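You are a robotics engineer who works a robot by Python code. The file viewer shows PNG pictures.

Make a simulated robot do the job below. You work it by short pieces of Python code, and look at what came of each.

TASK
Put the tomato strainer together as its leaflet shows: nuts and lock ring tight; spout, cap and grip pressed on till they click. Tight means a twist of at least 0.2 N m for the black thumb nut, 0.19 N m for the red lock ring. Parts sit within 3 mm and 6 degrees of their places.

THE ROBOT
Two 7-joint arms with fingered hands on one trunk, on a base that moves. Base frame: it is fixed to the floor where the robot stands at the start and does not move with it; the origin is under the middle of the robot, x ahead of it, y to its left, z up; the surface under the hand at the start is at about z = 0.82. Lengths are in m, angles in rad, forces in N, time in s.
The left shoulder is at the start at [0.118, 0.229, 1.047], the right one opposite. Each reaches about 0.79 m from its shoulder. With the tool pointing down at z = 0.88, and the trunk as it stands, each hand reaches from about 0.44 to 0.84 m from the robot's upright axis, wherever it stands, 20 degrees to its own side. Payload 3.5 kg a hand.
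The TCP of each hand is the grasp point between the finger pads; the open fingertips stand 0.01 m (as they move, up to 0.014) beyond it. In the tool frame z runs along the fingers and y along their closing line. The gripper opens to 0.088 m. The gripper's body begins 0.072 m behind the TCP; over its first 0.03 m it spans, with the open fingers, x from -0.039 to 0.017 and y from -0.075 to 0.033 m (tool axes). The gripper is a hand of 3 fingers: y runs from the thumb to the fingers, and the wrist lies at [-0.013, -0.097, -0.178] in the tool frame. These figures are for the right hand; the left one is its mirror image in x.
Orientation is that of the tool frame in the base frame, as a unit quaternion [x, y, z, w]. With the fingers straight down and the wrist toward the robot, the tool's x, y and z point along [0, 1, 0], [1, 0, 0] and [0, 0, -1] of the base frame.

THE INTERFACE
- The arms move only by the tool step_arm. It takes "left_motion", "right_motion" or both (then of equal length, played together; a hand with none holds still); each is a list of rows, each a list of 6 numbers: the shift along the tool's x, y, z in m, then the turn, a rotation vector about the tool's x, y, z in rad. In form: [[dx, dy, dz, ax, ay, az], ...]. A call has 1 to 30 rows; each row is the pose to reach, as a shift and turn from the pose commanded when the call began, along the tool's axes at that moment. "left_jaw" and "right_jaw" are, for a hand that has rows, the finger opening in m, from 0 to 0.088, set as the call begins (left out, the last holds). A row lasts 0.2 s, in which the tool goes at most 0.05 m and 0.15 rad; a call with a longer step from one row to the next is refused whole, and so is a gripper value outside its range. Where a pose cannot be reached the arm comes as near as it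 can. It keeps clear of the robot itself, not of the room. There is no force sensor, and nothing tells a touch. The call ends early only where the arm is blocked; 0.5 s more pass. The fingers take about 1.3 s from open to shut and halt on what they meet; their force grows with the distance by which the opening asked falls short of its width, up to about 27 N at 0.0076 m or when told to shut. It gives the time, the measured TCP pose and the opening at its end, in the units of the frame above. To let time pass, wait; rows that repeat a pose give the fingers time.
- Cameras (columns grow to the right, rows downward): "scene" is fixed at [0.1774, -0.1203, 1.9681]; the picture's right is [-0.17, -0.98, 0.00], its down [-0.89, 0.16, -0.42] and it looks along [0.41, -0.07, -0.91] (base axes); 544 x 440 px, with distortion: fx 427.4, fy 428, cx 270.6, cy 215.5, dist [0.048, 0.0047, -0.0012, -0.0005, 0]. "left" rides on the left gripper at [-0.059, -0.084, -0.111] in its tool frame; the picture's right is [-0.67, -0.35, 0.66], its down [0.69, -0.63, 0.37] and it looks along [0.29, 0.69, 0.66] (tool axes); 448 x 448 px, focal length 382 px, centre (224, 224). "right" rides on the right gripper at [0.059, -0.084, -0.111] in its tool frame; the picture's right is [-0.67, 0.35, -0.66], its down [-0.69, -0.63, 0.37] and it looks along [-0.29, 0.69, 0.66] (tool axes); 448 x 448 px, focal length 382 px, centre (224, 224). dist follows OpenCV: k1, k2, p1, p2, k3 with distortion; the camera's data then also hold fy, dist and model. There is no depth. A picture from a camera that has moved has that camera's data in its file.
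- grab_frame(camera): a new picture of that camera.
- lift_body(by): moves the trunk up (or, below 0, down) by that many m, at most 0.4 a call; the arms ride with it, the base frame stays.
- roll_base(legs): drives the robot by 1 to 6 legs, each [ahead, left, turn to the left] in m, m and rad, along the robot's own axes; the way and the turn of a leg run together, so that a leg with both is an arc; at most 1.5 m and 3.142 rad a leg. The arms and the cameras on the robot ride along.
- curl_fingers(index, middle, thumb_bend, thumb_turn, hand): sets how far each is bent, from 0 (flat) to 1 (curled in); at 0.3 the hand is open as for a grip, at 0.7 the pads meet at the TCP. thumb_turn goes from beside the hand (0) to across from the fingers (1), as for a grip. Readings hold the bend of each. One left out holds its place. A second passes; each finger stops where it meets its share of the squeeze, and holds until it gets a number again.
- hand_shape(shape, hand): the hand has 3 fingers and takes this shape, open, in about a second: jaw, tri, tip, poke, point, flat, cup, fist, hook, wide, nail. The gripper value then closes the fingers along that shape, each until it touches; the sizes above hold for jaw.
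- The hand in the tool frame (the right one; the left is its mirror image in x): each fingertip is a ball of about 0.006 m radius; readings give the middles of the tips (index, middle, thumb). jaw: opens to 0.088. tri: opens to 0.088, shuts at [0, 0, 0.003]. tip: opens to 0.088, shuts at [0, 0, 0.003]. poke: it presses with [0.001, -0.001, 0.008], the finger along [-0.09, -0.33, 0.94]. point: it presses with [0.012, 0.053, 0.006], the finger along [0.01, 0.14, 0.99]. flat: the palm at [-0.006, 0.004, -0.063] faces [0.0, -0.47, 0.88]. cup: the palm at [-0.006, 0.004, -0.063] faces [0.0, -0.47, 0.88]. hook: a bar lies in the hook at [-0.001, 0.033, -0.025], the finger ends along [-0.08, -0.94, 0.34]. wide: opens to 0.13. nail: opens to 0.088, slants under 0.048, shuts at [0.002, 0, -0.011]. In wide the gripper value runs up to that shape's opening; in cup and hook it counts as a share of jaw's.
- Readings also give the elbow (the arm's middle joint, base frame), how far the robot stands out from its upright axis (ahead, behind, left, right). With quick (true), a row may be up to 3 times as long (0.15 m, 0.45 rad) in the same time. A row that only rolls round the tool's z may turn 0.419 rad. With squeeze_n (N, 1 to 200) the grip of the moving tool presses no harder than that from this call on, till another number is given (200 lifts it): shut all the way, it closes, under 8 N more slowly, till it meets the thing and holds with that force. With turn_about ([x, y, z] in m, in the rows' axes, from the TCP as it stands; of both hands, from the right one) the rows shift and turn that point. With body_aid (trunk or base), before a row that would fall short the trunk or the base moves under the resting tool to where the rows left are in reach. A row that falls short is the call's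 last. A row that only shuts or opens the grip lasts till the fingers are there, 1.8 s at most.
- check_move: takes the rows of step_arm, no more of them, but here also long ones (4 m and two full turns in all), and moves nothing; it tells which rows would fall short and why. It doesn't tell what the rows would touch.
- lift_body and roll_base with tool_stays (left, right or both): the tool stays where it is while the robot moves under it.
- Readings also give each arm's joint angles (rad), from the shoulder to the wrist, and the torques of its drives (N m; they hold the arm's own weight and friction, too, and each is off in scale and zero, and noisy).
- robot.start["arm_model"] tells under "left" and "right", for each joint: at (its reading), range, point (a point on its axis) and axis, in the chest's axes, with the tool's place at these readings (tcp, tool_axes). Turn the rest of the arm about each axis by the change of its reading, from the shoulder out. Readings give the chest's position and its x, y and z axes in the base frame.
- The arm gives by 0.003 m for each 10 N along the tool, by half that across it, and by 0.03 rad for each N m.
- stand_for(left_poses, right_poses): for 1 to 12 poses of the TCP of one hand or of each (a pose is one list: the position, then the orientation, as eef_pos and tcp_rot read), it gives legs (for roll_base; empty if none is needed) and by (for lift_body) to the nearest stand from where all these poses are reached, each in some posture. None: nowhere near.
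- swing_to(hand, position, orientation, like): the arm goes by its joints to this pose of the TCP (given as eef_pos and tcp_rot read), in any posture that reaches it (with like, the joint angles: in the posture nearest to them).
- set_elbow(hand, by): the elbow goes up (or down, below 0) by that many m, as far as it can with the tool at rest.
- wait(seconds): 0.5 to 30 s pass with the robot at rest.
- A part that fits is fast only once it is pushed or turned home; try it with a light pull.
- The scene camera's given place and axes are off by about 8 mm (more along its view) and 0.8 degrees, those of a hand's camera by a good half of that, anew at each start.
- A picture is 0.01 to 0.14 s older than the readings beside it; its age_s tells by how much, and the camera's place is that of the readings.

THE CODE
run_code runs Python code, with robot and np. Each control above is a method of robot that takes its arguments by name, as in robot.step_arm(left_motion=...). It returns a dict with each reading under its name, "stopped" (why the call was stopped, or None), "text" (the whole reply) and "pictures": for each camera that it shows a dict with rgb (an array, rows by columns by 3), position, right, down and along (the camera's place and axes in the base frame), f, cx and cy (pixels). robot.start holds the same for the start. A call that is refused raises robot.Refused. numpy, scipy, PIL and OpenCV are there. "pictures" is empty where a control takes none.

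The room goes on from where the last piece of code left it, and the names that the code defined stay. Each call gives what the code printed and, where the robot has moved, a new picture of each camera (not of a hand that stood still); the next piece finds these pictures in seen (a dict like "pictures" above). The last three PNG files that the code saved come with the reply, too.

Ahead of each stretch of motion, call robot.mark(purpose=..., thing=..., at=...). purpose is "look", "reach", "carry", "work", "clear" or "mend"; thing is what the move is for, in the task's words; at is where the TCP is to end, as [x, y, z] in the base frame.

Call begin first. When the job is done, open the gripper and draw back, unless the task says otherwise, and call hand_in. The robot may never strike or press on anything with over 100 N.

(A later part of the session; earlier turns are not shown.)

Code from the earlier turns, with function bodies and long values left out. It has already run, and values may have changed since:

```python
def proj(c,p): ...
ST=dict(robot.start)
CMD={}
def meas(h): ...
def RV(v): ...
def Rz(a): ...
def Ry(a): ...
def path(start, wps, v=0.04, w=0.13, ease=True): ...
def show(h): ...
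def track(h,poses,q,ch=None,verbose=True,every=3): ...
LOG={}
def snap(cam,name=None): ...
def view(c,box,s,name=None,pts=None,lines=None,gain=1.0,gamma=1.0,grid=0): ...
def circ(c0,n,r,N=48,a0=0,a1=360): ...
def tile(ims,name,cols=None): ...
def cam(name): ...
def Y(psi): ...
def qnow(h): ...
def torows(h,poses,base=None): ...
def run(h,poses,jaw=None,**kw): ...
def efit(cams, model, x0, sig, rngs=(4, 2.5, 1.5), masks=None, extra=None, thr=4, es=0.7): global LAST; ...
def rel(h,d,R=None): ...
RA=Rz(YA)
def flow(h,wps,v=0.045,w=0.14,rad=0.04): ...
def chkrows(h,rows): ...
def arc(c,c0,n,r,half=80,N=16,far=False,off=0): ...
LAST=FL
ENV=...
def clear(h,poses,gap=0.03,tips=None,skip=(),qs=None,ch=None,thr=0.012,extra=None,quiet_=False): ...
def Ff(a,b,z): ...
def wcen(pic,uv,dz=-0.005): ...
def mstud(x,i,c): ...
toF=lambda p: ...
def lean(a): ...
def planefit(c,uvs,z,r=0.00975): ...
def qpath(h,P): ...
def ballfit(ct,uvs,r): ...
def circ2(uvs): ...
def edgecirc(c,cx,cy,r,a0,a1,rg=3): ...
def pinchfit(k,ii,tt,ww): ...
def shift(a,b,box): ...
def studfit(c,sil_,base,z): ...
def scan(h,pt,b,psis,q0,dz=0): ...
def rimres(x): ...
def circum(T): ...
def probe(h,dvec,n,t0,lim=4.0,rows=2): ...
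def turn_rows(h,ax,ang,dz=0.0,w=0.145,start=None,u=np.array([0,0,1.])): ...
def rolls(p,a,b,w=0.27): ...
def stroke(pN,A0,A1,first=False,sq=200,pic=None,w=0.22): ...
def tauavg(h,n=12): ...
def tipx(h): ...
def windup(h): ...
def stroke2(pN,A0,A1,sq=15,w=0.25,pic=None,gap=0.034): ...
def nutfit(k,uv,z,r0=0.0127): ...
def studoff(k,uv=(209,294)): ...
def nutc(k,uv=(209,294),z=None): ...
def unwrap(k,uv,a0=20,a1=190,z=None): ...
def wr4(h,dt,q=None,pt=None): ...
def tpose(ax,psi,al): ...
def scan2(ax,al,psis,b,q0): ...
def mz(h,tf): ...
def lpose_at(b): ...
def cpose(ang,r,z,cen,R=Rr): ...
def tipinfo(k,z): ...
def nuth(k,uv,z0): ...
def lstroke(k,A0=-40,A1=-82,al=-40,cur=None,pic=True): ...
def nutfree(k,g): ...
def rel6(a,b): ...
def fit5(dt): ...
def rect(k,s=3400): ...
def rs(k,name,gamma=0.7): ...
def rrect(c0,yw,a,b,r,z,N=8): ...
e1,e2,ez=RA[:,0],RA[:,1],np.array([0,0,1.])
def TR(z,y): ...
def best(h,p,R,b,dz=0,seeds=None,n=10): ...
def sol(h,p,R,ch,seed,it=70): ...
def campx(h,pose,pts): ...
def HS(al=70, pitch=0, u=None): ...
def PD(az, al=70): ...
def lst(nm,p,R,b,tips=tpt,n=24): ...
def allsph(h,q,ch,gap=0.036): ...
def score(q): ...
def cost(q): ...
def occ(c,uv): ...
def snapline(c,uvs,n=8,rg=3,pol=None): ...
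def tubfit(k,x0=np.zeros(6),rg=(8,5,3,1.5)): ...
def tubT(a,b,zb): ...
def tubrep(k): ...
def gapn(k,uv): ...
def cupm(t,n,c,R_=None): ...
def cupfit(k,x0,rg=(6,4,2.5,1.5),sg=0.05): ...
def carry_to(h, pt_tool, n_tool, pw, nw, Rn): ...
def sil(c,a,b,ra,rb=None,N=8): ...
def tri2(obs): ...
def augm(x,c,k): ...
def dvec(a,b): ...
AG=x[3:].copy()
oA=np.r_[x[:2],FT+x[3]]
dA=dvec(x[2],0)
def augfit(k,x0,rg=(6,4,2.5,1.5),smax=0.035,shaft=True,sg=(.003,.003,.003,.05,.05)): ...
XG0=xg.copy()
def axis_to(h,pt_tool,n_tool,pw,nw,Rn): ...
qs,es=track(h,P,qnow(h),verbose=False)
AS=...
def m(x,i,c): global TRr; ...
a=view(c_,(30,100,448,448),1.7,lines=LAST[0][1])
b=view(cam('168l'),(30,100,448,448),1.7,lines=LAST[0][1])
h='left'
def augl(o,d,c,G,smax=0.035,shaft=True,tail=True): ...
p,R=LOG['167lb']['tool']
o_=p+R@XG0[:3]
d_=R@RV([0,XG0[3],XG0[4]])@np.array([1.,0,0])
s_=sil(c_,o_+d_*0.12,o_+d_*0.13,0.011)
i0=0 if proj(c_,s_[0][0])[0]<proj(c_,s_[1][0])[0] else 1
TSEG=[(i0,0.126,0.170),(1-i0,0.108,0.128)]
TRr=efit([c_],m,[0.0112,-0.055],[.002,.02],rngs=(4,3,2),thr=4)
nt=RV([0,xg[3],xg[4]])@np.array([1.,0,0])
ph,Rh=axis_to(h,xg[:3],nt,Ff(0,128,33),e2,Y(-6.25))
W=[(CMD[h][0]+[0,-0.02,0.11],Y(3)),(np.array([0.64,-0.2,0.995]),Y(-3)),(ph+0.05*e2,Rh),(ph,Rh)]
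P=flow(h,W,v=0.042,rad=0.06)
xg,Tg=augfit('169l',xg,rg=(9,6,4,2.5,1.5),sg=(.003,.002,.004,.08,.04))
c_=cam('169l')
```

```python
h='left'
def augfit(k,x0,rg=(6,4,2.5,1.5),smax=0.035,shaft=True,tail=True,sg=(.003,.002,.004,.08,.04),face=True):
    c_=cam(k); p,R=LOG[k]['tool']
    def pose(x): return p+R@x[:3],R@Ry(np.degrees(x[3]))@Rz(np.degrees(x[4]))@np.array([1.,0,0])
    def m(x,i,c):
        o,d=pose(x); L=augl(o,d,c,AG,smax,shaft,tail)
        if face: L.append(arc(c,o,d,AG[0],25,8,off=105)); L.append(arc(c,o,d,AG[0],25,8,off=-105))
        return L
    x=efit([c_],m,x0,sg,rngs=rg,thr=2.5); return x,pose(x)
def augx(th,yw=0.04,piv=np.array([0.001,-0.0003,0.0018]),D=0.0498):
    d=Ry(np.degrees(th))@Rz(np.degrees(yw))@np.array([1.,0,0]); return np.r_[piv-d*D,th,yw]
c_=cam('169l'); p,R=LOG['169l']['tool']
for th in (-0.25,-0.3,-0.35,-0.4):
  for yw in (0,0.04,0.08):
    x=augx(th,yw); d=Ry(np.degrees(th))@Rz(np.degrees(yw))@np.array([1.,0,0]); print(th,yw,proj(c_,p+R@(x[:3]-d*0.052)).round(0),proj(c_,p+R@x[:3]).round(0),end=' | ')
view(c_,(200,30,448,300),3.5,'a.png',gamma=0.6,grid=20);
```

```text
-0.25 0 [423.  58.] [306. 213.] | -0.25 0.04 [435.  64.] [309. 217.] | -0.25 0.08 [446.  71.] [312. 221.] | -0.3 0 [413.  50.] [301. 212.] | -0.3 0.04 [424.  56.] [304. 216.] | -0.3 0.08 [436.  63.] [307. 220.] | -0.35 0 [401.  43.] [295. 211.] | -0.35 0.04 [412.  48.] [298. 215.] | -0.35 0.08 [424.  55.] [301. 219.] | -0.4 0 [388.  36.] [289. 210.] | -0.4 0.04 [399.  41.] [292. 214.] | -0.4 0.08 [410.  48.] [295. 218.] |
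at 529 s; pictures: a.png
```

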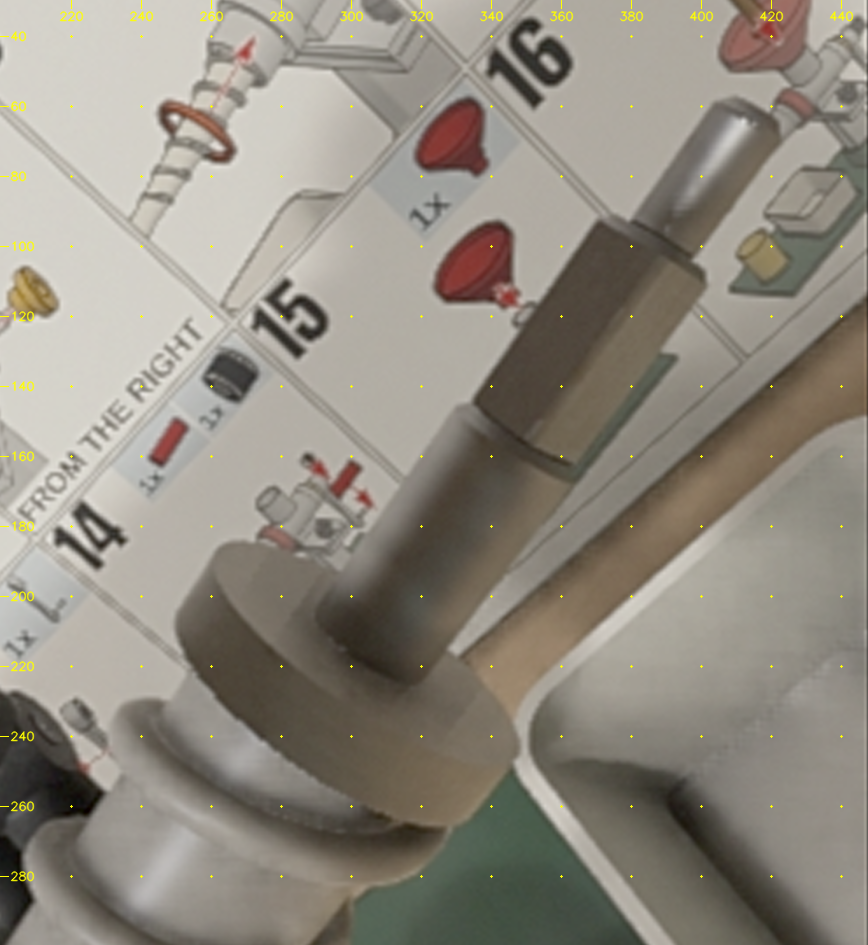

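```python
h='left'
xg,Tg=augfit('169l',augx(-0.32,0.05)+[0.001,0,0,0,0],rg=(8,6,4,2.5,1.5)); print(toF(Tg[0]).round(1),np.degrees(RA.T@Tg[1]).round(1),'pivot',xg[:3]+0.05*(meas(h)[1].T@Tg[1]))
view(c_,(60,30,448,448),2.4,'a.png',gamma=0.6,lines=LAST[0][1])
for al in (10,20,30,40):
  for e in (130,105,80):
    ps=(Ff(0,e,30),Y(-6.25)@Ry(al)); P=path(CMD[h],[ps],0.02,0.1); qs,es=track(h,P,qnow(h),verbose=False)
    o=clear(h,[ps],0.03,qs=qs[-1:],quiet_=True); print(al,e,'err %.4f'%es.max(),qs[-1].round(2),[(float(a[0]),a[1],a[3]) for a in o[:2]],robot.check_move(left_motion=torows(h,[ps]))['text'][:110])
```

```text
fit [-0.0455 -0.0003 -0.0104 -0.3361  0.0531] 
 sd [0.0001 0.0002 0.0003 0.0033 0.0026] n 111 rms 0.75
[  2.9 130.6  41.3] [  0.9  55.1 -15.8] pivot [0.0017 0.0024 0.006 ]
10 130 err 0.0000 [ 2.27  0.3  -1.42  1.09  1.99 -2.05  2.04] [(51.9, 'barrel', 'index'), (69.6, 'collar', 'index')] every row is in reach
left fingertips at the last pose, as now bent (base frame): [[0.603, -0.546, 0.983], [0.
10 105 err 0.0000 [ 2.27  0.19 -1.39  0.92  1.95 -2.05  1.98] [(29.0, 'barrel', 'indextip'), (46.5, 'collar', 'index')] every row is in reach
left fingertips at the last pose, as now bent (base frame): [[0.601, -0.571, 0.983], [0.
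10 80 err 0.0000 [ 2.28  0.05 -1.34  0.69  1.89 -2.03  1.88] [(6.1, 'barrel', 'indextip'), (23.7, 'collar', 'indextip')] left hand would fall short: row 1 (row 1: the arm would meet the robot's body; short by 0.017 m and 0.017 rad;
20 130 err 0.0000 [ 2.3   0.17 -1.47  0.88  2.06 -2.18  1.95] [(44.2, 'barrel', 'index'), (58.2, 'collar', 'palm')] every row is in reach
left fingertips at the last pose, as now bent (base frame): [[0.604, -0.545, 0.982], [0.
20 105 err 0.0000 [ 2.3   0.02 -1.42  0.64  1.97 -2.16  1.84] [(24.4, 'barrel', 'index'), (38.5, 'collar', 'index')] left hand would fall short: row 1 (row 1: the arm would meet the robot's body; short by 0.017 m and 0.07 rad; 
20 80 err 0.0057 [ 2.3  -0.18 -1.19  0.29  1.68 -2.11  1.64] [(4.2, 'barrel', 'indextip'), (16.0, 'inlet', 'palm')] left hand would fall short: row 1 (row 1: the arm would meet the robot's body; short by 0.035 m and 0.105 rad;
30 130 err 0.0000 [ 2.32 -0.   -1.51  0.62  2.07 -2.29  1.81] [(34.1, 'barrel', 'palm'), (45.5, 'collar', 'palm')] left hand would fall short: row 1 (row 1: the arm would meet the robot's body; short by 0.012 m and 0.122 rad;
30 105 err 0.0080 [ 2.27 -0.19 -1.12  0.31  1.6  -2.28  1.64] [(18.5, 'barrel', 'index'), (24.8, 'inlet', 'palm')] left hand would fall short: row 1 (row 1: the arm would meet the robot's body; short by 0.027 m and 0.175 rad;
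30 80 err 0.0384 [ 2.18 -0.18 -0.76  0.45  1.24 -2.4   1.71] [(2.0, 'inlet', 'palm'), (2.7, 'barrel', 'indextip')] left hand would fall short: row 1 (row 1: the arm would meet the robot's body; short by 0.045 m and 0.227 rad;
40 130 err 0.0061 [ 2.27 -0.21 -1.23  0.27  1.68 -2.38  1.59] [(22.3, 'barrel', 'palm'), (31.9, 'collar', 'palm')] left hand would fall short: row 1 (row 1: the arm would meet the robot's body; short by 0.019 m and 0.244 rad;
40 105 err 0.0374 [ 2.32 -0.32 -0.92  0.05  1.2  -2.17  1.39] [(10.6, 'inlet', 'palm'), (11.9, 'barrel', 'index')] left hand would fall short: row 1 (row 1: the arm would meet the robot's body; short by 0.035 m and 0.314 rad;
40 80 err 0.0570 [ 2.18 -0.2  -0.85  0.45  1.26 -2.47  1.67] [(-10.5, 'inlet', 'palm'), (1.5, 'barrel', 'indextip')] left hand would fall short: row 1 (row 1: the arm would meet the robot's body; short by 0.053 m and 0.349 rad;
at 529 s; pictures: scene, a.png
```

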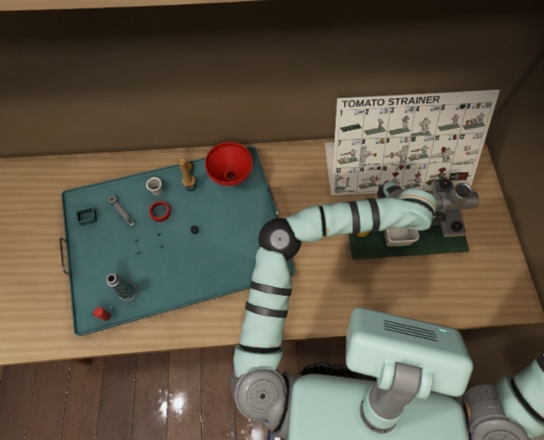

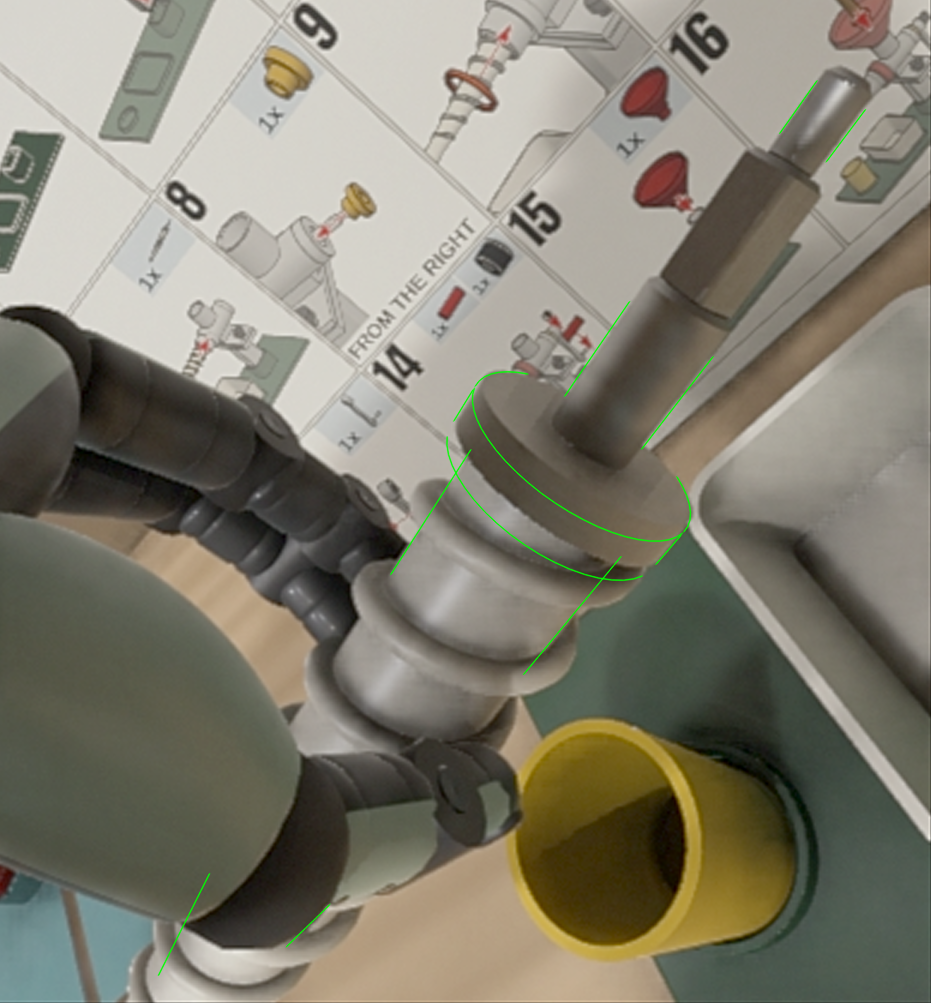

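```python
h='left'
def augfit(k,x0,rg=(6,4,2.5,1.5),smax=0.035,shaft=True,tail=True,sg=(.002,.002,.004,.08,.04),face=True,hide=None):
    c_=cam(k); p,R=LOG[k]['tool']; tp=LOG[k]['tips']; ym=((tp[0,1]+tp[1,1])/2+tp[2,1])/2
    dd=lambda x:Ry(np.degrees(x[3]))@Rz(np.degrees(x[4]))@np.array([1.,0,0])
    def pose(x): return p+R@x[:3],R@dd(x)
    def m(x,i,c):
        o,d=pose(x); L=augl(o,d,c,AG,smax,shaft,tail)
        if face: L.append(arc(c,o,d,AG[0],15,6,off=95)); L.append(arc(c,o,d,AG[0],15,6,off=-95))
        return L
    ex=lambda x:[((x[:3]+dd(x)*0.05)[1]-ym-0.0003)/0.00015]
    x=efit([c_],m,x0,sg,rngs=rg,thr=2.5,extra=ex); pv=x[:3]+dd(x)*0.05; o,d=pose(x); dl=RA.T@d
    print(k,'t',ST['t'],'phi %.1f yaw %.1f pivot'%(-np.degrees(x[3]),np.degrees(x[4])),(pv*1000).round(1),'disc',toF(o).round(1),'tip',toF(o-d*0.052).round(1),'beta %.1f side %.1f'%(-np.degrees(dl[2]),np.degrees(dl[0]))); return x,pose(x)
xg,Tg=augfit('169l',augx(-0.336,0.053)+[0.001,-0.0008,0,0,0],rg=(5,3,2,1.5)); view(cam('169l'),(60,30,448,448),2.4,'a.png',gamma=0.6,lines=LAST[0][1])
def apose(piv,lam,yw,pw):
    R=Y(-6.25)@Rz(-np.degrees(yw))@Ry(lam); return np.array(pw)-R@piv,R
dd=lambda x:Ry(np.degrees(x[3]))@Rz(np.degrees(x[4]))@np.array([1.,0,0])
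PV=xg[:3]+dd(xg)*0.05
for lam in (10,-20):
    R=apose(PV,lam,xg[4],Ff(0,0,0))[1]; print(lam,np.degrees(RA.T@R@dd(xg)).round(1))
print(toF(meas(h)[0]+meas(h)[1]@PV),meas(h)[0]-CMD[h][0])
```

```text
fit [-0.046  -0.0042 -0.0162 -0.3458  0.0647] 
 sd [0.0001 0.0002 0.0003 0.0032 0.0028] n 82 rms 0.68
169l t 529.5 phi 19.8 yaw 3.7 pivot [ 0.9 -1.   0.7] disc [ -1.  129.6  47. ] tip [-2.4 79.8 61.8] beta 16.3 side 1.5
10 [ 0.1 56.5 -9.7]
-20 [  0.9  44.1 -36.6]
[  0.3622 177.5153  32.8187] [ 0.0012 -0.     -0.001 ]
at 529 s; pictures: a.png
```

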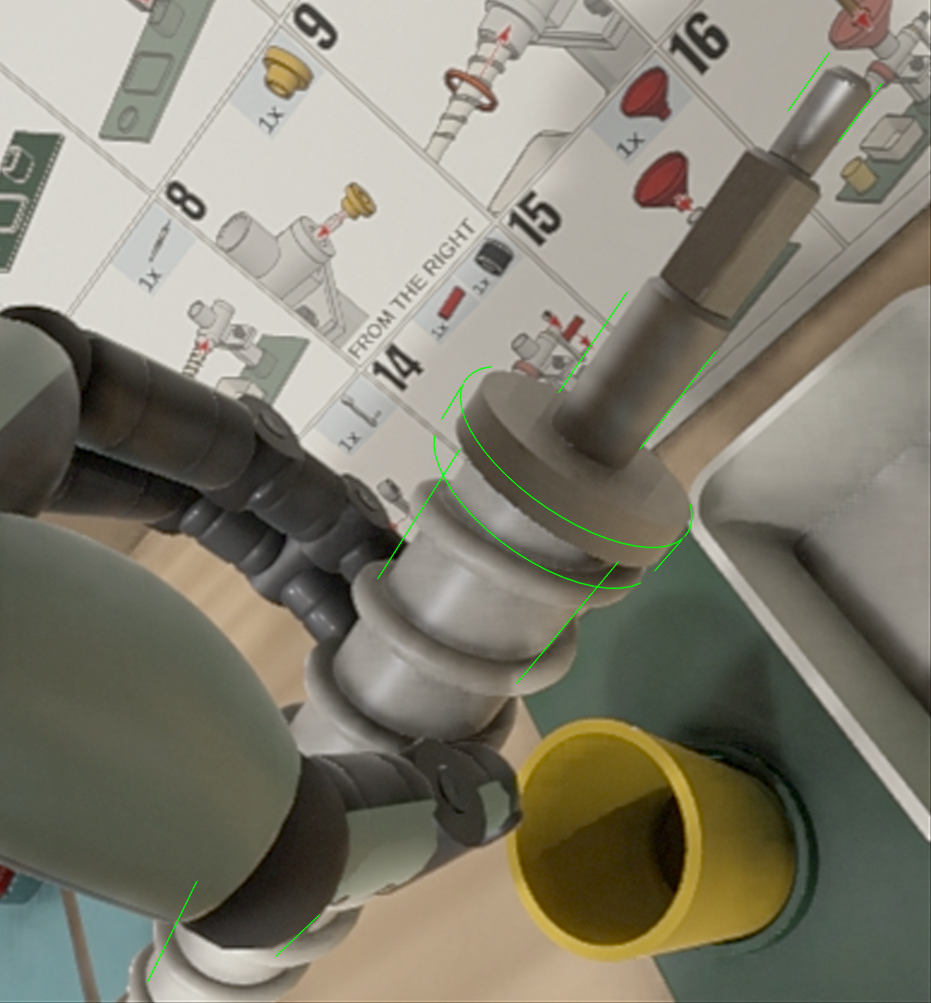

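```python
def bumps(c,o,d,up,HX,srange):
    rho,tr,pitch,s0,st,k=HX; a=up-d*(up@d); a/=np.linalg.norm(a); b=np.cross(d,a); out=[]
    s=np.arange(0.005,0.195,0.0001); t=HAND*2*np.pi*(s-s0)/pitch; r=rho-k*np.maximum(0,s-st)
    Q=o+s[:,None]*d+r[:,None]*(np.cos(t)[:,None]*a+np.sin(t)[:,None]*b); C=np.array(c['position'])
    n=np.cross(d,C-o); n/=np.linalg.norm(n); w=((Q-C)@n)/np.linalg.norm(Q-C,axis=1)
    for sg in (1,-1):
        ww=w*sg; idx=np.nonzero((ww[1:-1]>ww[:-2])&(ww[1:-1]>=ww[2:]))[0]+1
        for i in idx:
            f=0.5*(ww[i-1]-ww[i+1])/(ww[i-1]-2*ww[i]+ww[i+1]); q=Q[i]+f*(Q[i+1]-Q[i-1])/2; v=q-C; v/=np.linalg.norm(v); u1=sg*n-v*(sg*n@v); u1/=np.linalg.norm(u1); u2=np.cross(v,u1); tt=np.radians(np.linspace(-65,65,7))[:,None]
            out.append((sg,s[i],q+tr*(np.cos(tt)*u1+np.sin(tt)*u2)))
    return out
c_=cam('167la'); p,R=LOG['167la']['tool']; o_=p+R@np.array([-0.0486,0.0006,0.0015]); d_=R@dd([0,0,0,0.0,0.002])
ims=[]
for HAND in (1,-1):
    HX=[0.0145,0.002,0.0168,0.014,0.088,0.066]; B=bumps(c_,o_,d_,ez,HX,None); ims.append(view(c_,(30,150,400,448),1.9,lines=[proj(c_,b[2]) for b in B]+[(proj(c_,o_+d_*s+np.array([0*ez,0.0165*ez])),1) for s in (0.014,)]))
tile(ims,'a.png')
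```

```text
at 529 s; pictures: a.png
```

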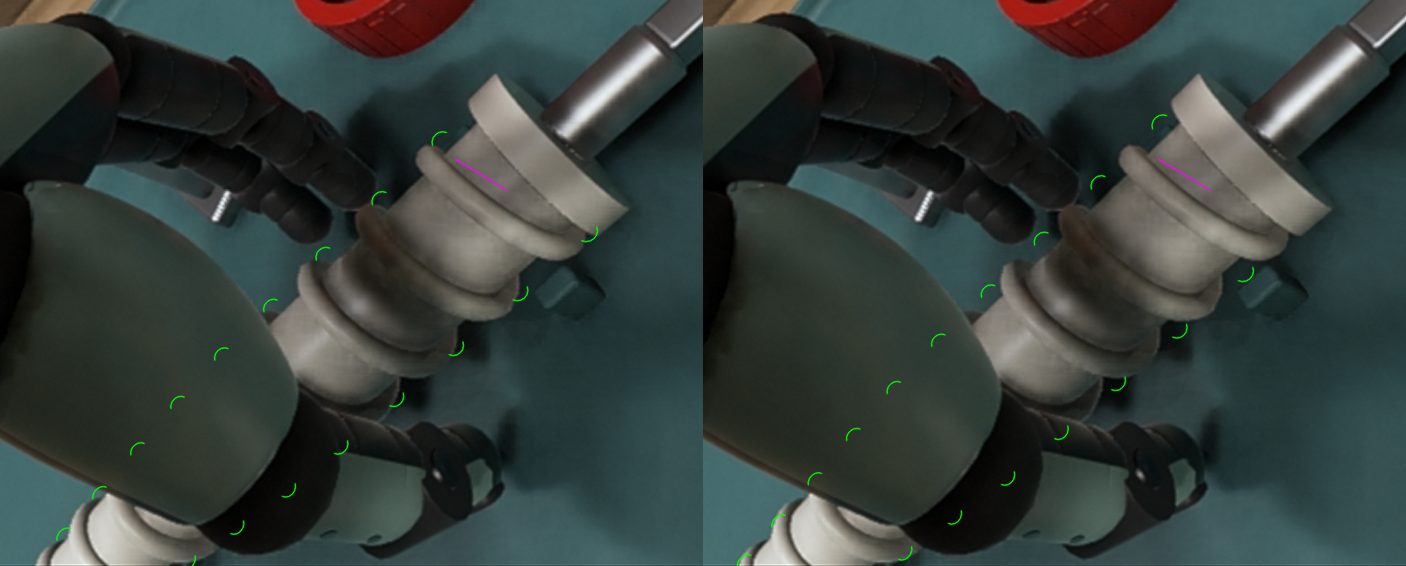

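```python
HAND=1
def pick(B,sel): return [min((b for b in B if b[0]==sg),key=lambda b:abs(b[1]-s))[2] for sg,s in sel]
HX0=np.array([0.0136,0.002,0.0167,0.0168,0.088,0.062]); B=bumps(c_,o_,d_,ez,HX0,None); print([(b[0],round(b[1]*1000),proj(c_,b[2][3]).round(0).tolist()) for b in B])
def inview(c,B,occ):
    sel=[]
    for sg,s,q in B:
        u=proj(c,q)
        if (u>2).all() and (u<446).all() and not occ(sg,s): sel.append((sg,s))
    return sel
SGL=[b[0] for b in B if proj(c_,b[2][3])[0]<proj(c_,o_+d_*b[1])[0]][0]
occ=lambda sg,s:(0.06<s<0.135) if sg==SGL else (0.07<s<0.112)
sel=inview(c_,B,occ)
c2=cam('166l'); B2=bumps(c2,oA,dA,ez,HX0,None); sel2=inview(c2,B2,lambda sg,s:s>0.09 or (sg!=SGL and s>0.07))
HX=efit([c_,c2],lambda x,i,c:pick(bumps(c,(o_,oA)[i],(d_,dA)[i],ez,x,None),(sel,sel2)[i]),HX0,[.001,.0005,.0005,.002,.01,.01],rngs=(5,3,2,1.5),thr=3)
tile([view(c,(30,150,400,448),1.9,lines=L_) for c,L_,_ in LAST],'a.png')
```

```text
[(1, 19, [255.0, 228.0]), (1, 36, [224.0, 258.0]), (1, 53, [195.0, 287.0]), (1, 69, [168.0, 314.0]), (1, 86, [142.0, 339.0]), (1, 103, [120.0, 364.0]), (1, 119, [99.0, 388.0]), (1, 136, [79.0, 411.0]), (1, 153, [60.0, 432.0]), (1, 170, [43.0, 453.0]), (1, 186, [26.0, 472.0]), (-1, 11, [334.0, 278.0]), (-1, 28, [298.0, 309.0]), (-1, 45, [265.0, 337.0]), (-1, 61, [234.0, 364.0]), (-1, 78, [205.0, 389.0]), (-1, 95, [178.0, 411.0]), (-1, 111, [151.0, 430.0]), (-1, 128, [126.0, 448.0]), (-1, 145, [103.0, 466.0]), (-1, 161, [80.0, 482.0]), (-1, 178, [59.0, 497.0]), (-1, 195, [39.0, 512.0])]
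fit [0.0144 0.0017 0.0169 0.0163 0.08   0.0819] 
 sd [0.0002 0.0002 0.     0.0001 0.0025 0.0035] n 98 rms 0.79
at 529 s; pictures: a.png
```

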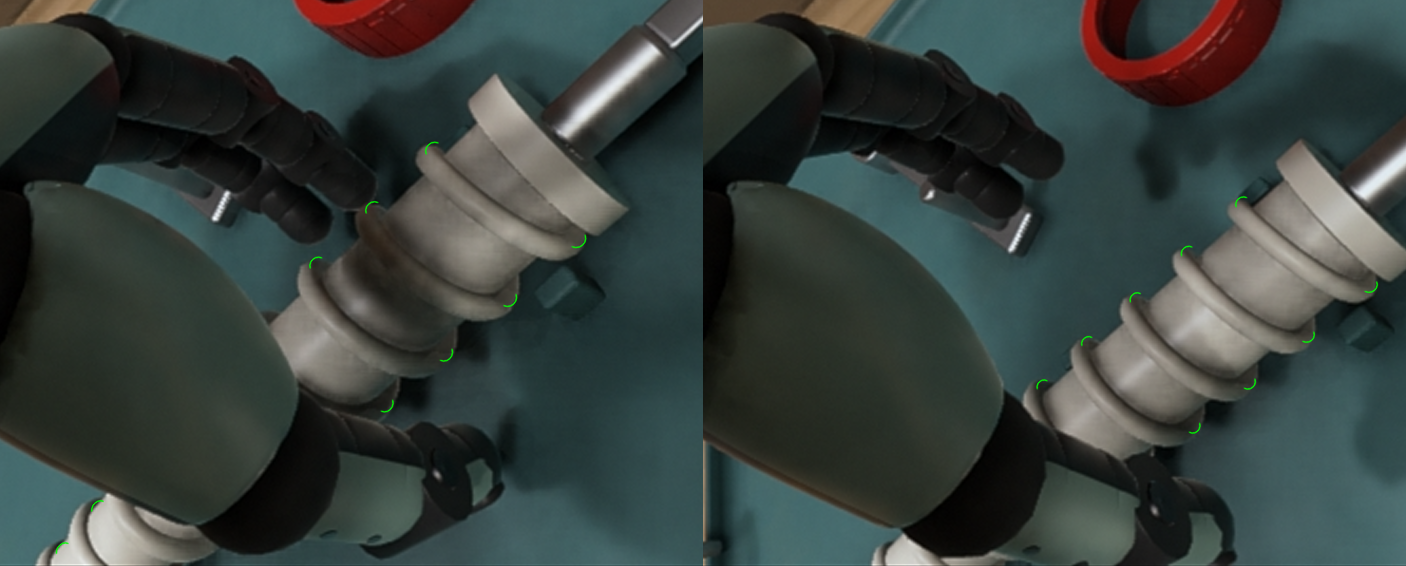

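```python
def augl(o,d,c,G,smax=0.035,shaft=True,tail=True):
    Rd,th,rs,rc=G; P=lambda s:o+d*s
    L=[arc(c,P(0),d,Rd,60,16)]+sil(c,P(0.0008),P(0.005),Rd,N=4)
    if shaft: L+=sil(c,P(-0.020),P(-0.008),rs,N=8)+sil(c,P(-0.050),P(-0.044),0.003,N=4)
    L+=sil(c,P(0.009),P(smax),rc,N=20)
    if tail: L+=[sil(c,P(a),P(b),TRr[0]+TRr[1]*(a-0.12),TRr[0]+TRr[1]*(b-0.12),N=14)[i] for i,a,b in TSEG]
    return L
def augfit(k,x0,rg=(6,4,2.5,1.5),smax=0.035,shaft=True,tail=True,sg=(.002,.002,.004,.08,.04),face=True,sy=0.002):
    c_=cam(k); p,R=LOG[k]['tool']; tp=LOG[k]['tips']; ym=((tp[0,1]+tp[1,1])/2+tp[2,1])/2
    def pose(x): return p+R@x[:3],R@dd(x)
    def m(x,i,c):
        o,d=pose(x); L=augl(o,d,c,AG,smax,shaft,tail)
        if face: L.append(arc(c,o,d,AG[0],25,8,off=115)); L.append(arc(c,o,d,AG[0],25,8,off=-115))
        return L
    ex=lambda x:[((x[:3]+dd(x)*0.05)[1]-ym-0.0003)/sy]
    x=efit([c_],m,x0,sg,rngs=rg,thr=2.0,extra=ex); pv=x[:3]+dd(x)*0.05; o,d=pose(x); dl=RA.T@d
    print(k,'t',ST['t'],'phi %.1f yaw %.1f pivot'%(-np.degrees(x[3]),np.degrees(x[4])),(pv*1000).round(1),'disc',toF(o).round(1),'tip',toF(o-d*0.052).round(1),'beta %.1f side %.1f'%(-np.degrees(dl[2]),np.degrees(dl[0]))); return x,pose(x)
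xg,Tg=augfit('169l',np.array([-0.0465,0,-0.0095,-0.30,0.03]),rg=(3,2,1.5),smax=0.045); view(cam('169l'),(80,40,448,448),3,'a.png',gamma=0.6,lines=LAST[0][1],pts=LAST[0][2])
cs=cam('169s'); view(cs,(310,170,470,260),8,'b.png',gamma=0.7,lines=[proj(cs,np.array([Tg[0]-Tg[1]*0.052,Tg[0]+Tg[1]*0.208]))]);
```

```text
fit [-0.0474  0.0009 -0.0097 -0.2997  0.026 ] 
 sd [0.0001 0.0002 0.0003 0.003  0.0025] n 102 rms 0.66
169l t 529.5 phi 17.2 yaw 1.5 pivot [0.3 2.2 5.1] disc [  4.1 128.8  40.5] tip [ 4.8 78.3 53. ] beta 13.8 side -0.7
at 529 s; pictures: a.png, b.png
```

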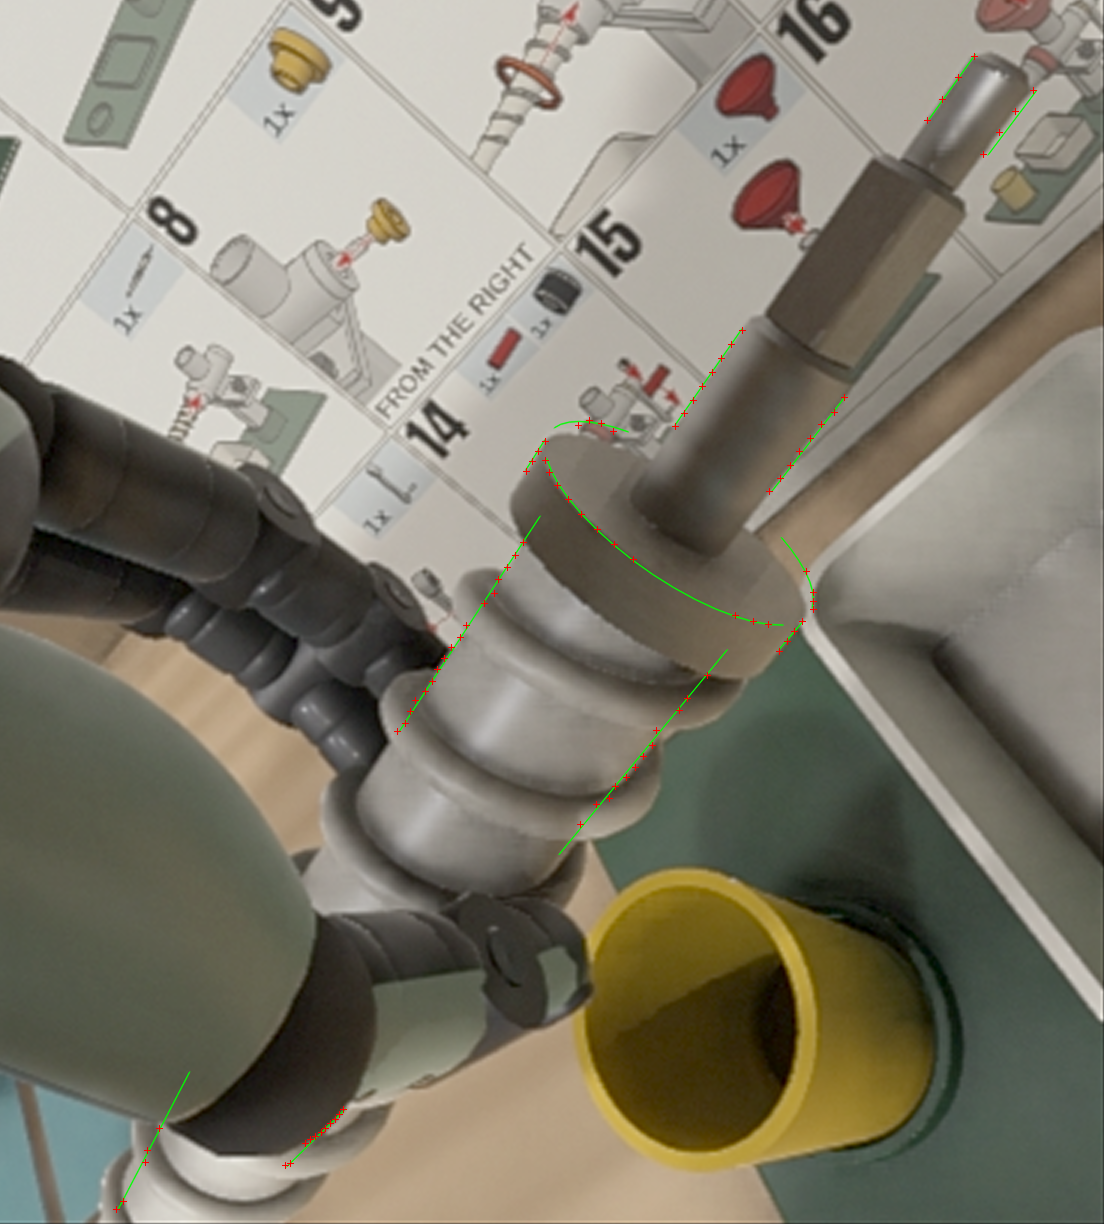

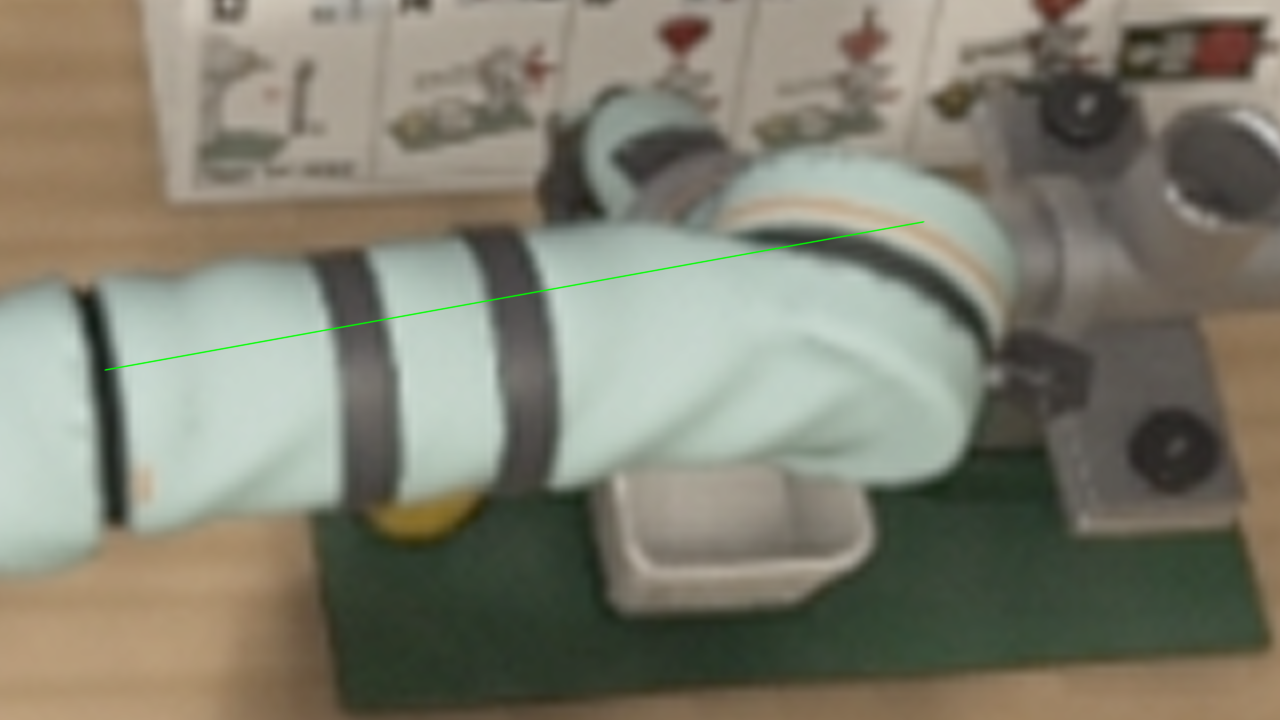

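```python
h='left'; PV=np.array([0.001,-0.0008,0.0012]); YW=0.035
A=lambda lam,a,b,z:apose(PV,lam,YW,Ff(a,b,z))
P=path(CMD[h],[A(8,0,170,13),A(7,0,140,13)],0.016,0.13,ease=False)+path(A(7,0,140,13),[A(-22,0,126,39)],0.02,0.07)
print(len(P)); assert chkrows(h,P); clear(h,P,0.03,qs=qpath(h,P),thr=0.03)
robot.mark(purpose="carry",thing="auger",at=[float(a) for a in P[-1][0]])
r=run(h,P); show(h); snap('left','170l'); print(ST['left_fingertips'])
xg,Tg=augfit('170l',augx(0.29,0.0,PV),rg=(9,6,4,2.5,1.5),sy=0.0007,shaft=False); c_=cam('170l')
view(c_,(0,0,448,448),2.4,'a.png',gamma=0.6,lines=LAST[0][1]+[(proj(c_,circ(Ff(0,58,33),e2,0.02)),1)]);
```

```text
13
left 13 rows: every row is in reach
clear: all > 30 mm ((np.float64(53.4), 'barrel', 12, 'indextip'))
left t 532.5 pos [ 0.5868 -0.5452  0.9987] err [-0.1797 -1.4155  1.2128] rot err [ 0.1268 -0.0288 -0.1283] gap 0.0219 
   q [2.035, 0.565, -1.164, 1.524, 1.632, -1.742, 2.299] tau [16.42, 4.69, 7.82, -1.08, -0.75, 0.27, 0.19]
[[-0.0051, 0.0176, 0.0042], [0.0086, 0.0197, 0.0035], [0.0011, -0.0198, 0.0022]]
fit [-0.0474 -0.0041  0.0129  0.2012  0.0846] 
 sd [0.0001 0.0003 0.0005 0.0042 0.0024] n 76 rms 0.76
170l t 532.5 phi -11.5 yaw 4.8 pivot [1.4 0.1 2.9] disc [-1.7 75.2 47.4] tip [-4.5 24.1 56.7] beta 10.3 side 3.0
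at 532 s; pictures: scene, left, a.png
```

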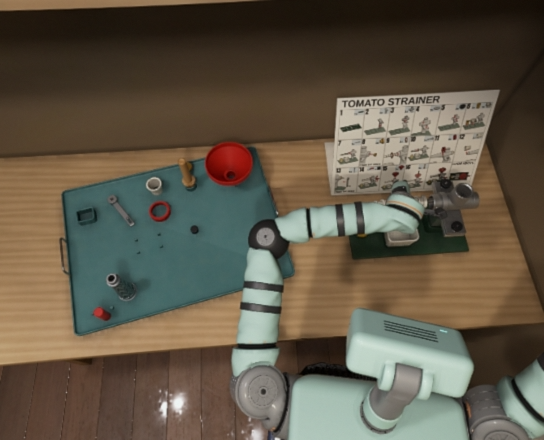

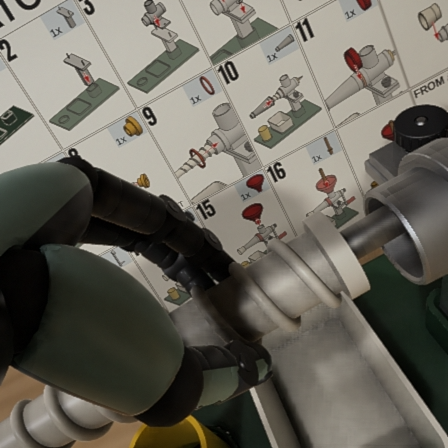

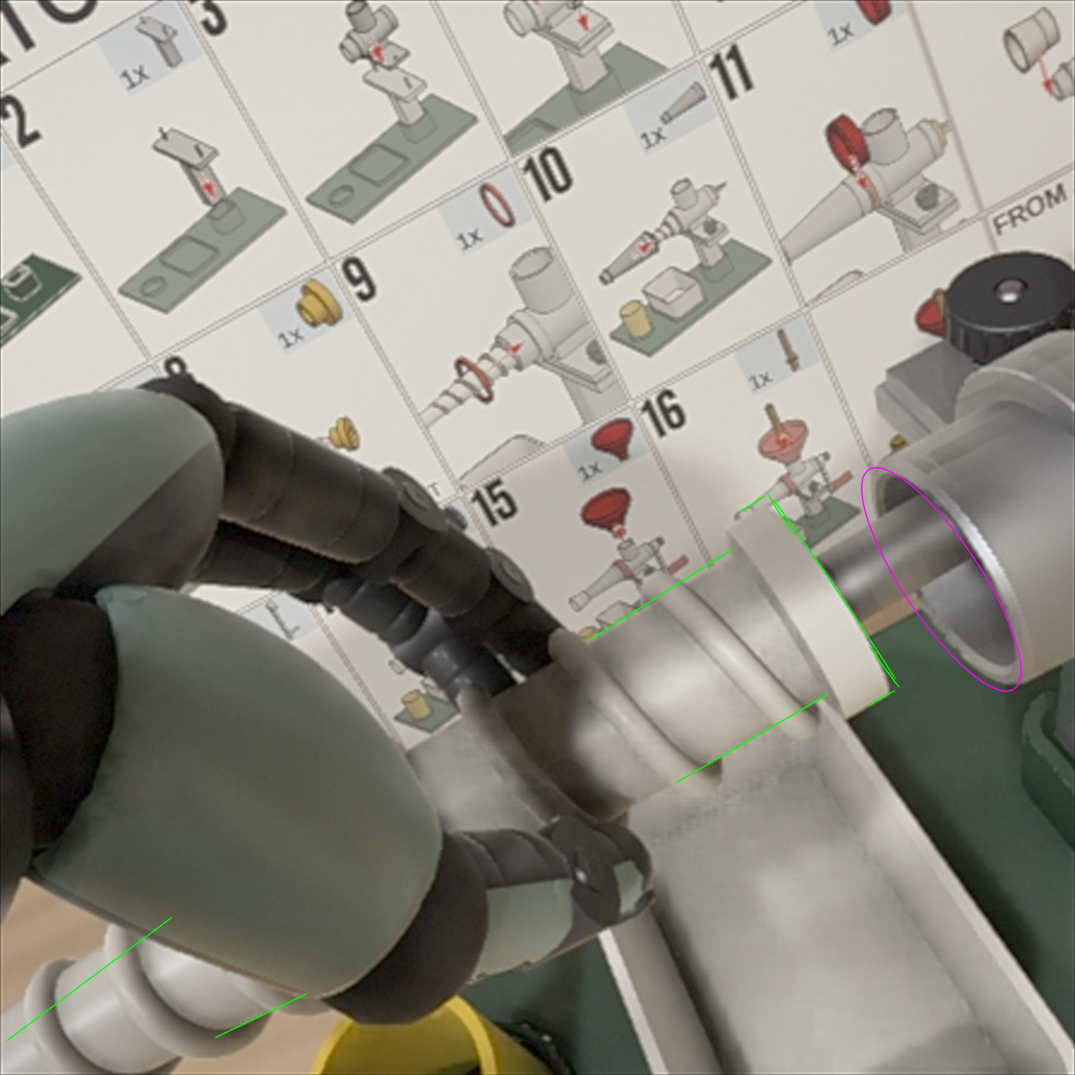

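```python
snap('scene','170s'); snap('right','170r'); c_=cam('170l')
def mouthm(c,m0): return [arc(c,m0,e2,0.0200,70,20),arc(c,m0,e2,0.0200,35,8,off=125),arc(c,m0,e2,0.0200,35,8,off=-125)]+sil(c,m0-e2*0.002,m0-e2*0.016,0.0200,N=6)
xm=efit([c_],lambda x,i,c:mouthm(c,x),Ff(0,57.5,33),[.001,.0015,.001],rngs=(4,3,2,1.5),thr=2); print(toF(xm)); Lm=LAST[0][1]
def augfit2(k,x0,ex2=None,rg=(5,3,2,1.5),smax=0.04,sy=0.0007,tail=(0.128,0.185),shaft=(-0.016,-0.006),sg=(.002,.002,.003,.08,.04),dr=0.0):
    c_=cam(k); p,R=LOG[k]['tool']; tp=LOG[k]['tips']; ym=((tp[0,1]+tp[1,1])/2+tp[2,1])/2
    def pose(x): return p+R@x[:3],R@dd(x)
    def m(x,i,c):
        o,d=pose(x); P=lambda s:o+d*s; rt=lambda s:TRr[0]+TRr[1]*(s-0.12)+x[5]
        L=[arc(c,P(0),d,AG[0]+x[5],70,16)]+sil(c,P(0.0008),P(0.005),AG[0]+x[5],N=4)+sil(c,P(0.009),P(smax),AG[3]+x[5],N=20)
        if shaft: L+=sil(c,P(shaft[0]),P(shaft[1]),AG[2]+x[5],N=5)
        if tail: L+=sil(c,P(tail[0]),P(tail[1]),rt(tail[0]),rt(tail[1]),N=24)
        return L
    ex=lambda x:[((x[:3]+dd(x)*0.05)[1]-ym-0.0003)/sy]+(ex2(*pose(x),x) if ex2 else [])
    x=efit([c_],m,np.r_[x0[:5],0],list(sg)+[.0004],rngs=rg,thr=2.0,extra=ex); pv=x[:3]+dd(x)*0.05; o,d=pose(x); dl=RA.T@d
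    print(k,'t',ST['t'],'phi %.1f yaw %.1f pivot'%(-np.degrees(x[3]),np.degrees(x[4])),(pv*1000).round(1),'disc',toF(o).round(1),'tip',toF(o-d*0.052).round(1),'beta %.1f side %.1f'%(-np.degrees(dl[2]),np.degrees(dl[0]))); return x,pose(x)
def tipc(o,d,x):
    t=o-d*0.051-xm; return [(np.hypot(t@e1,t[2])-0.0143)/0.0003]
xg,Tg=augfit2('170l',augx(0.29,0.0,PV+[0,0,0.001]),tipc)
view(c_,(0,150,448,448),3,'a.png',gamma=0.6,lines=LAST[0][1]+[(l,1) for l in Lm],pts=LAST[0][2])
cs=cam('170s'); a=view(cs,(390,175,470,235),9,gamma=0.7,lines=[proj(cs,np.array([Tg[0]-Tg[1]*0.052,Tg[0]+Tg[1]*0.208]))]); b=view(cam('170r'),(60,330,260,448),3.6,gamma=0.6); tile([a,b],'b.png'); print(proj(cam('170r'),Tg[0]))
```

```text
fit [ 0.5796 -0.6121  0.9893] 
 sd [0.0003 0.0002 0.0005] n 35 rms 0.74
[ 0.9356 56.8202 32.3354]
fit [-0.0448  0.      0.0175  0.3008 -0.0055 -0.    ] 
 sd [0.0001 0.0003 0.0005 0.0081 0.0068 0.0001] n 60 rms 0.64
170l t 532.5 phi -17.2 yaw -0.3 pivot [ 3.  -0.2  2.7] disc [ 2.4 76.1 42.1] tip [ 4.4 24.3 46.3] beta 4.6 side -2.2
[144.7441 533.7035]
at 532 s; pictures: a.png, b.png
```

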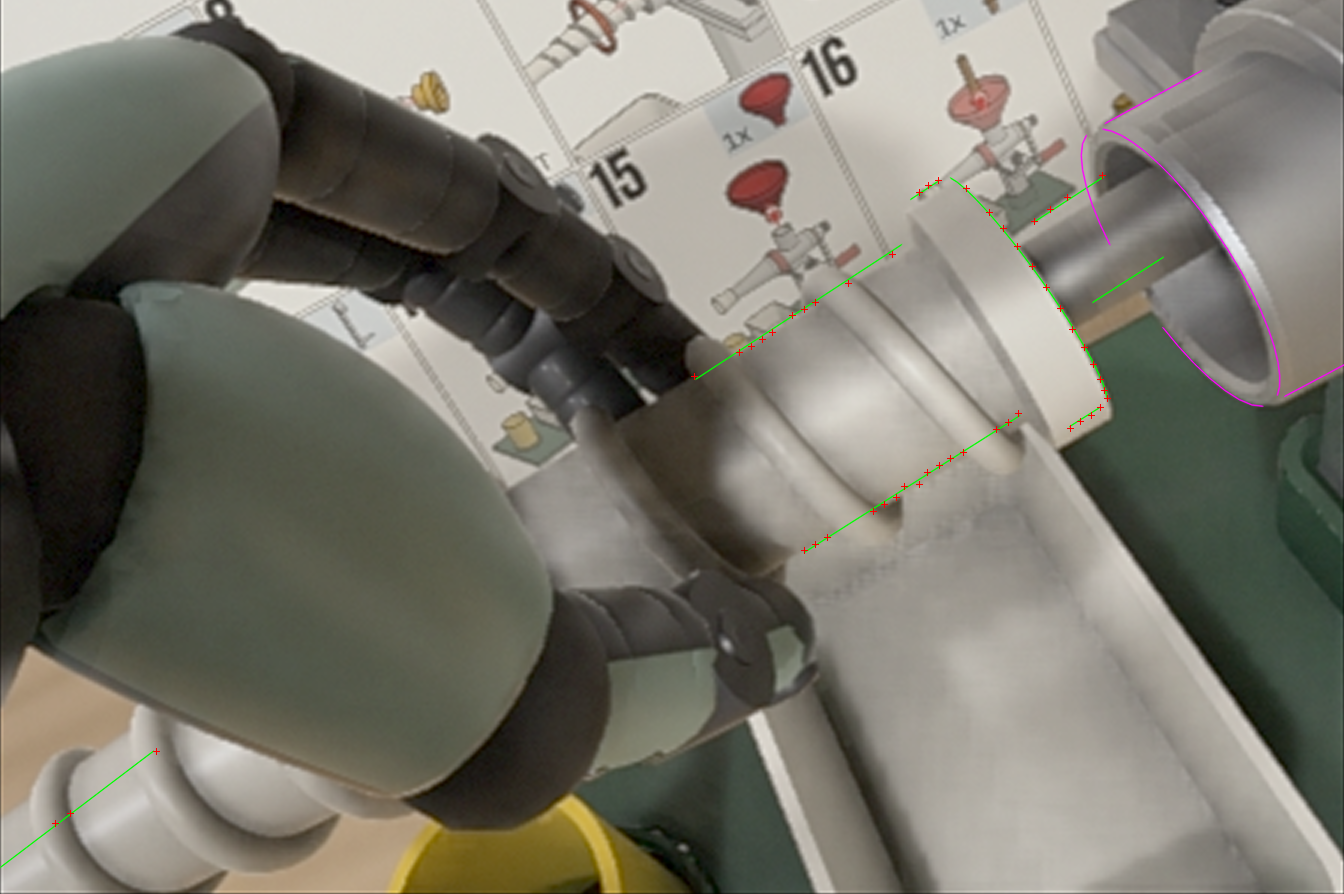

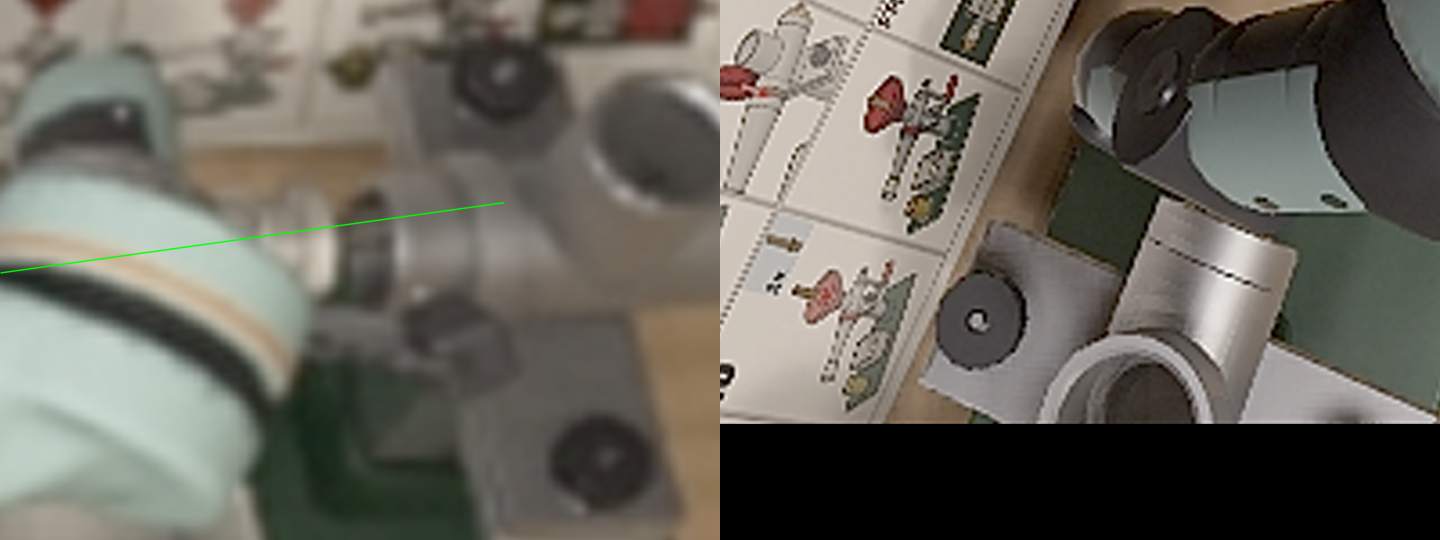

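```python
def viewc(c,box,s,name=None,lo=2,hi=98,**k):
    x0,y0,x1,y1=[int(b) for b in box]; a=c['rgb'][max(y0,0):y1,max(x0,0):x1]; l,u=np.percentile(a,lo),np.percentile(a,hi); c2=dict(c); c2['rgb']=np.clip((c['rgb'].astype(float)-l)/(u-l)*255,0,255).astype(np.uint8); return view(c2,box,s,name,**k)
viewc(c_,(240,180,440,345),7,'a.png',grid=10); tile([viewc(c_,(0,370,120,448),7,grid=10),viewc(c_,(160,260,270,350),6,grid=10)],'b.png')
```

```text
at 532 s; pictures: a.png, b.png
```

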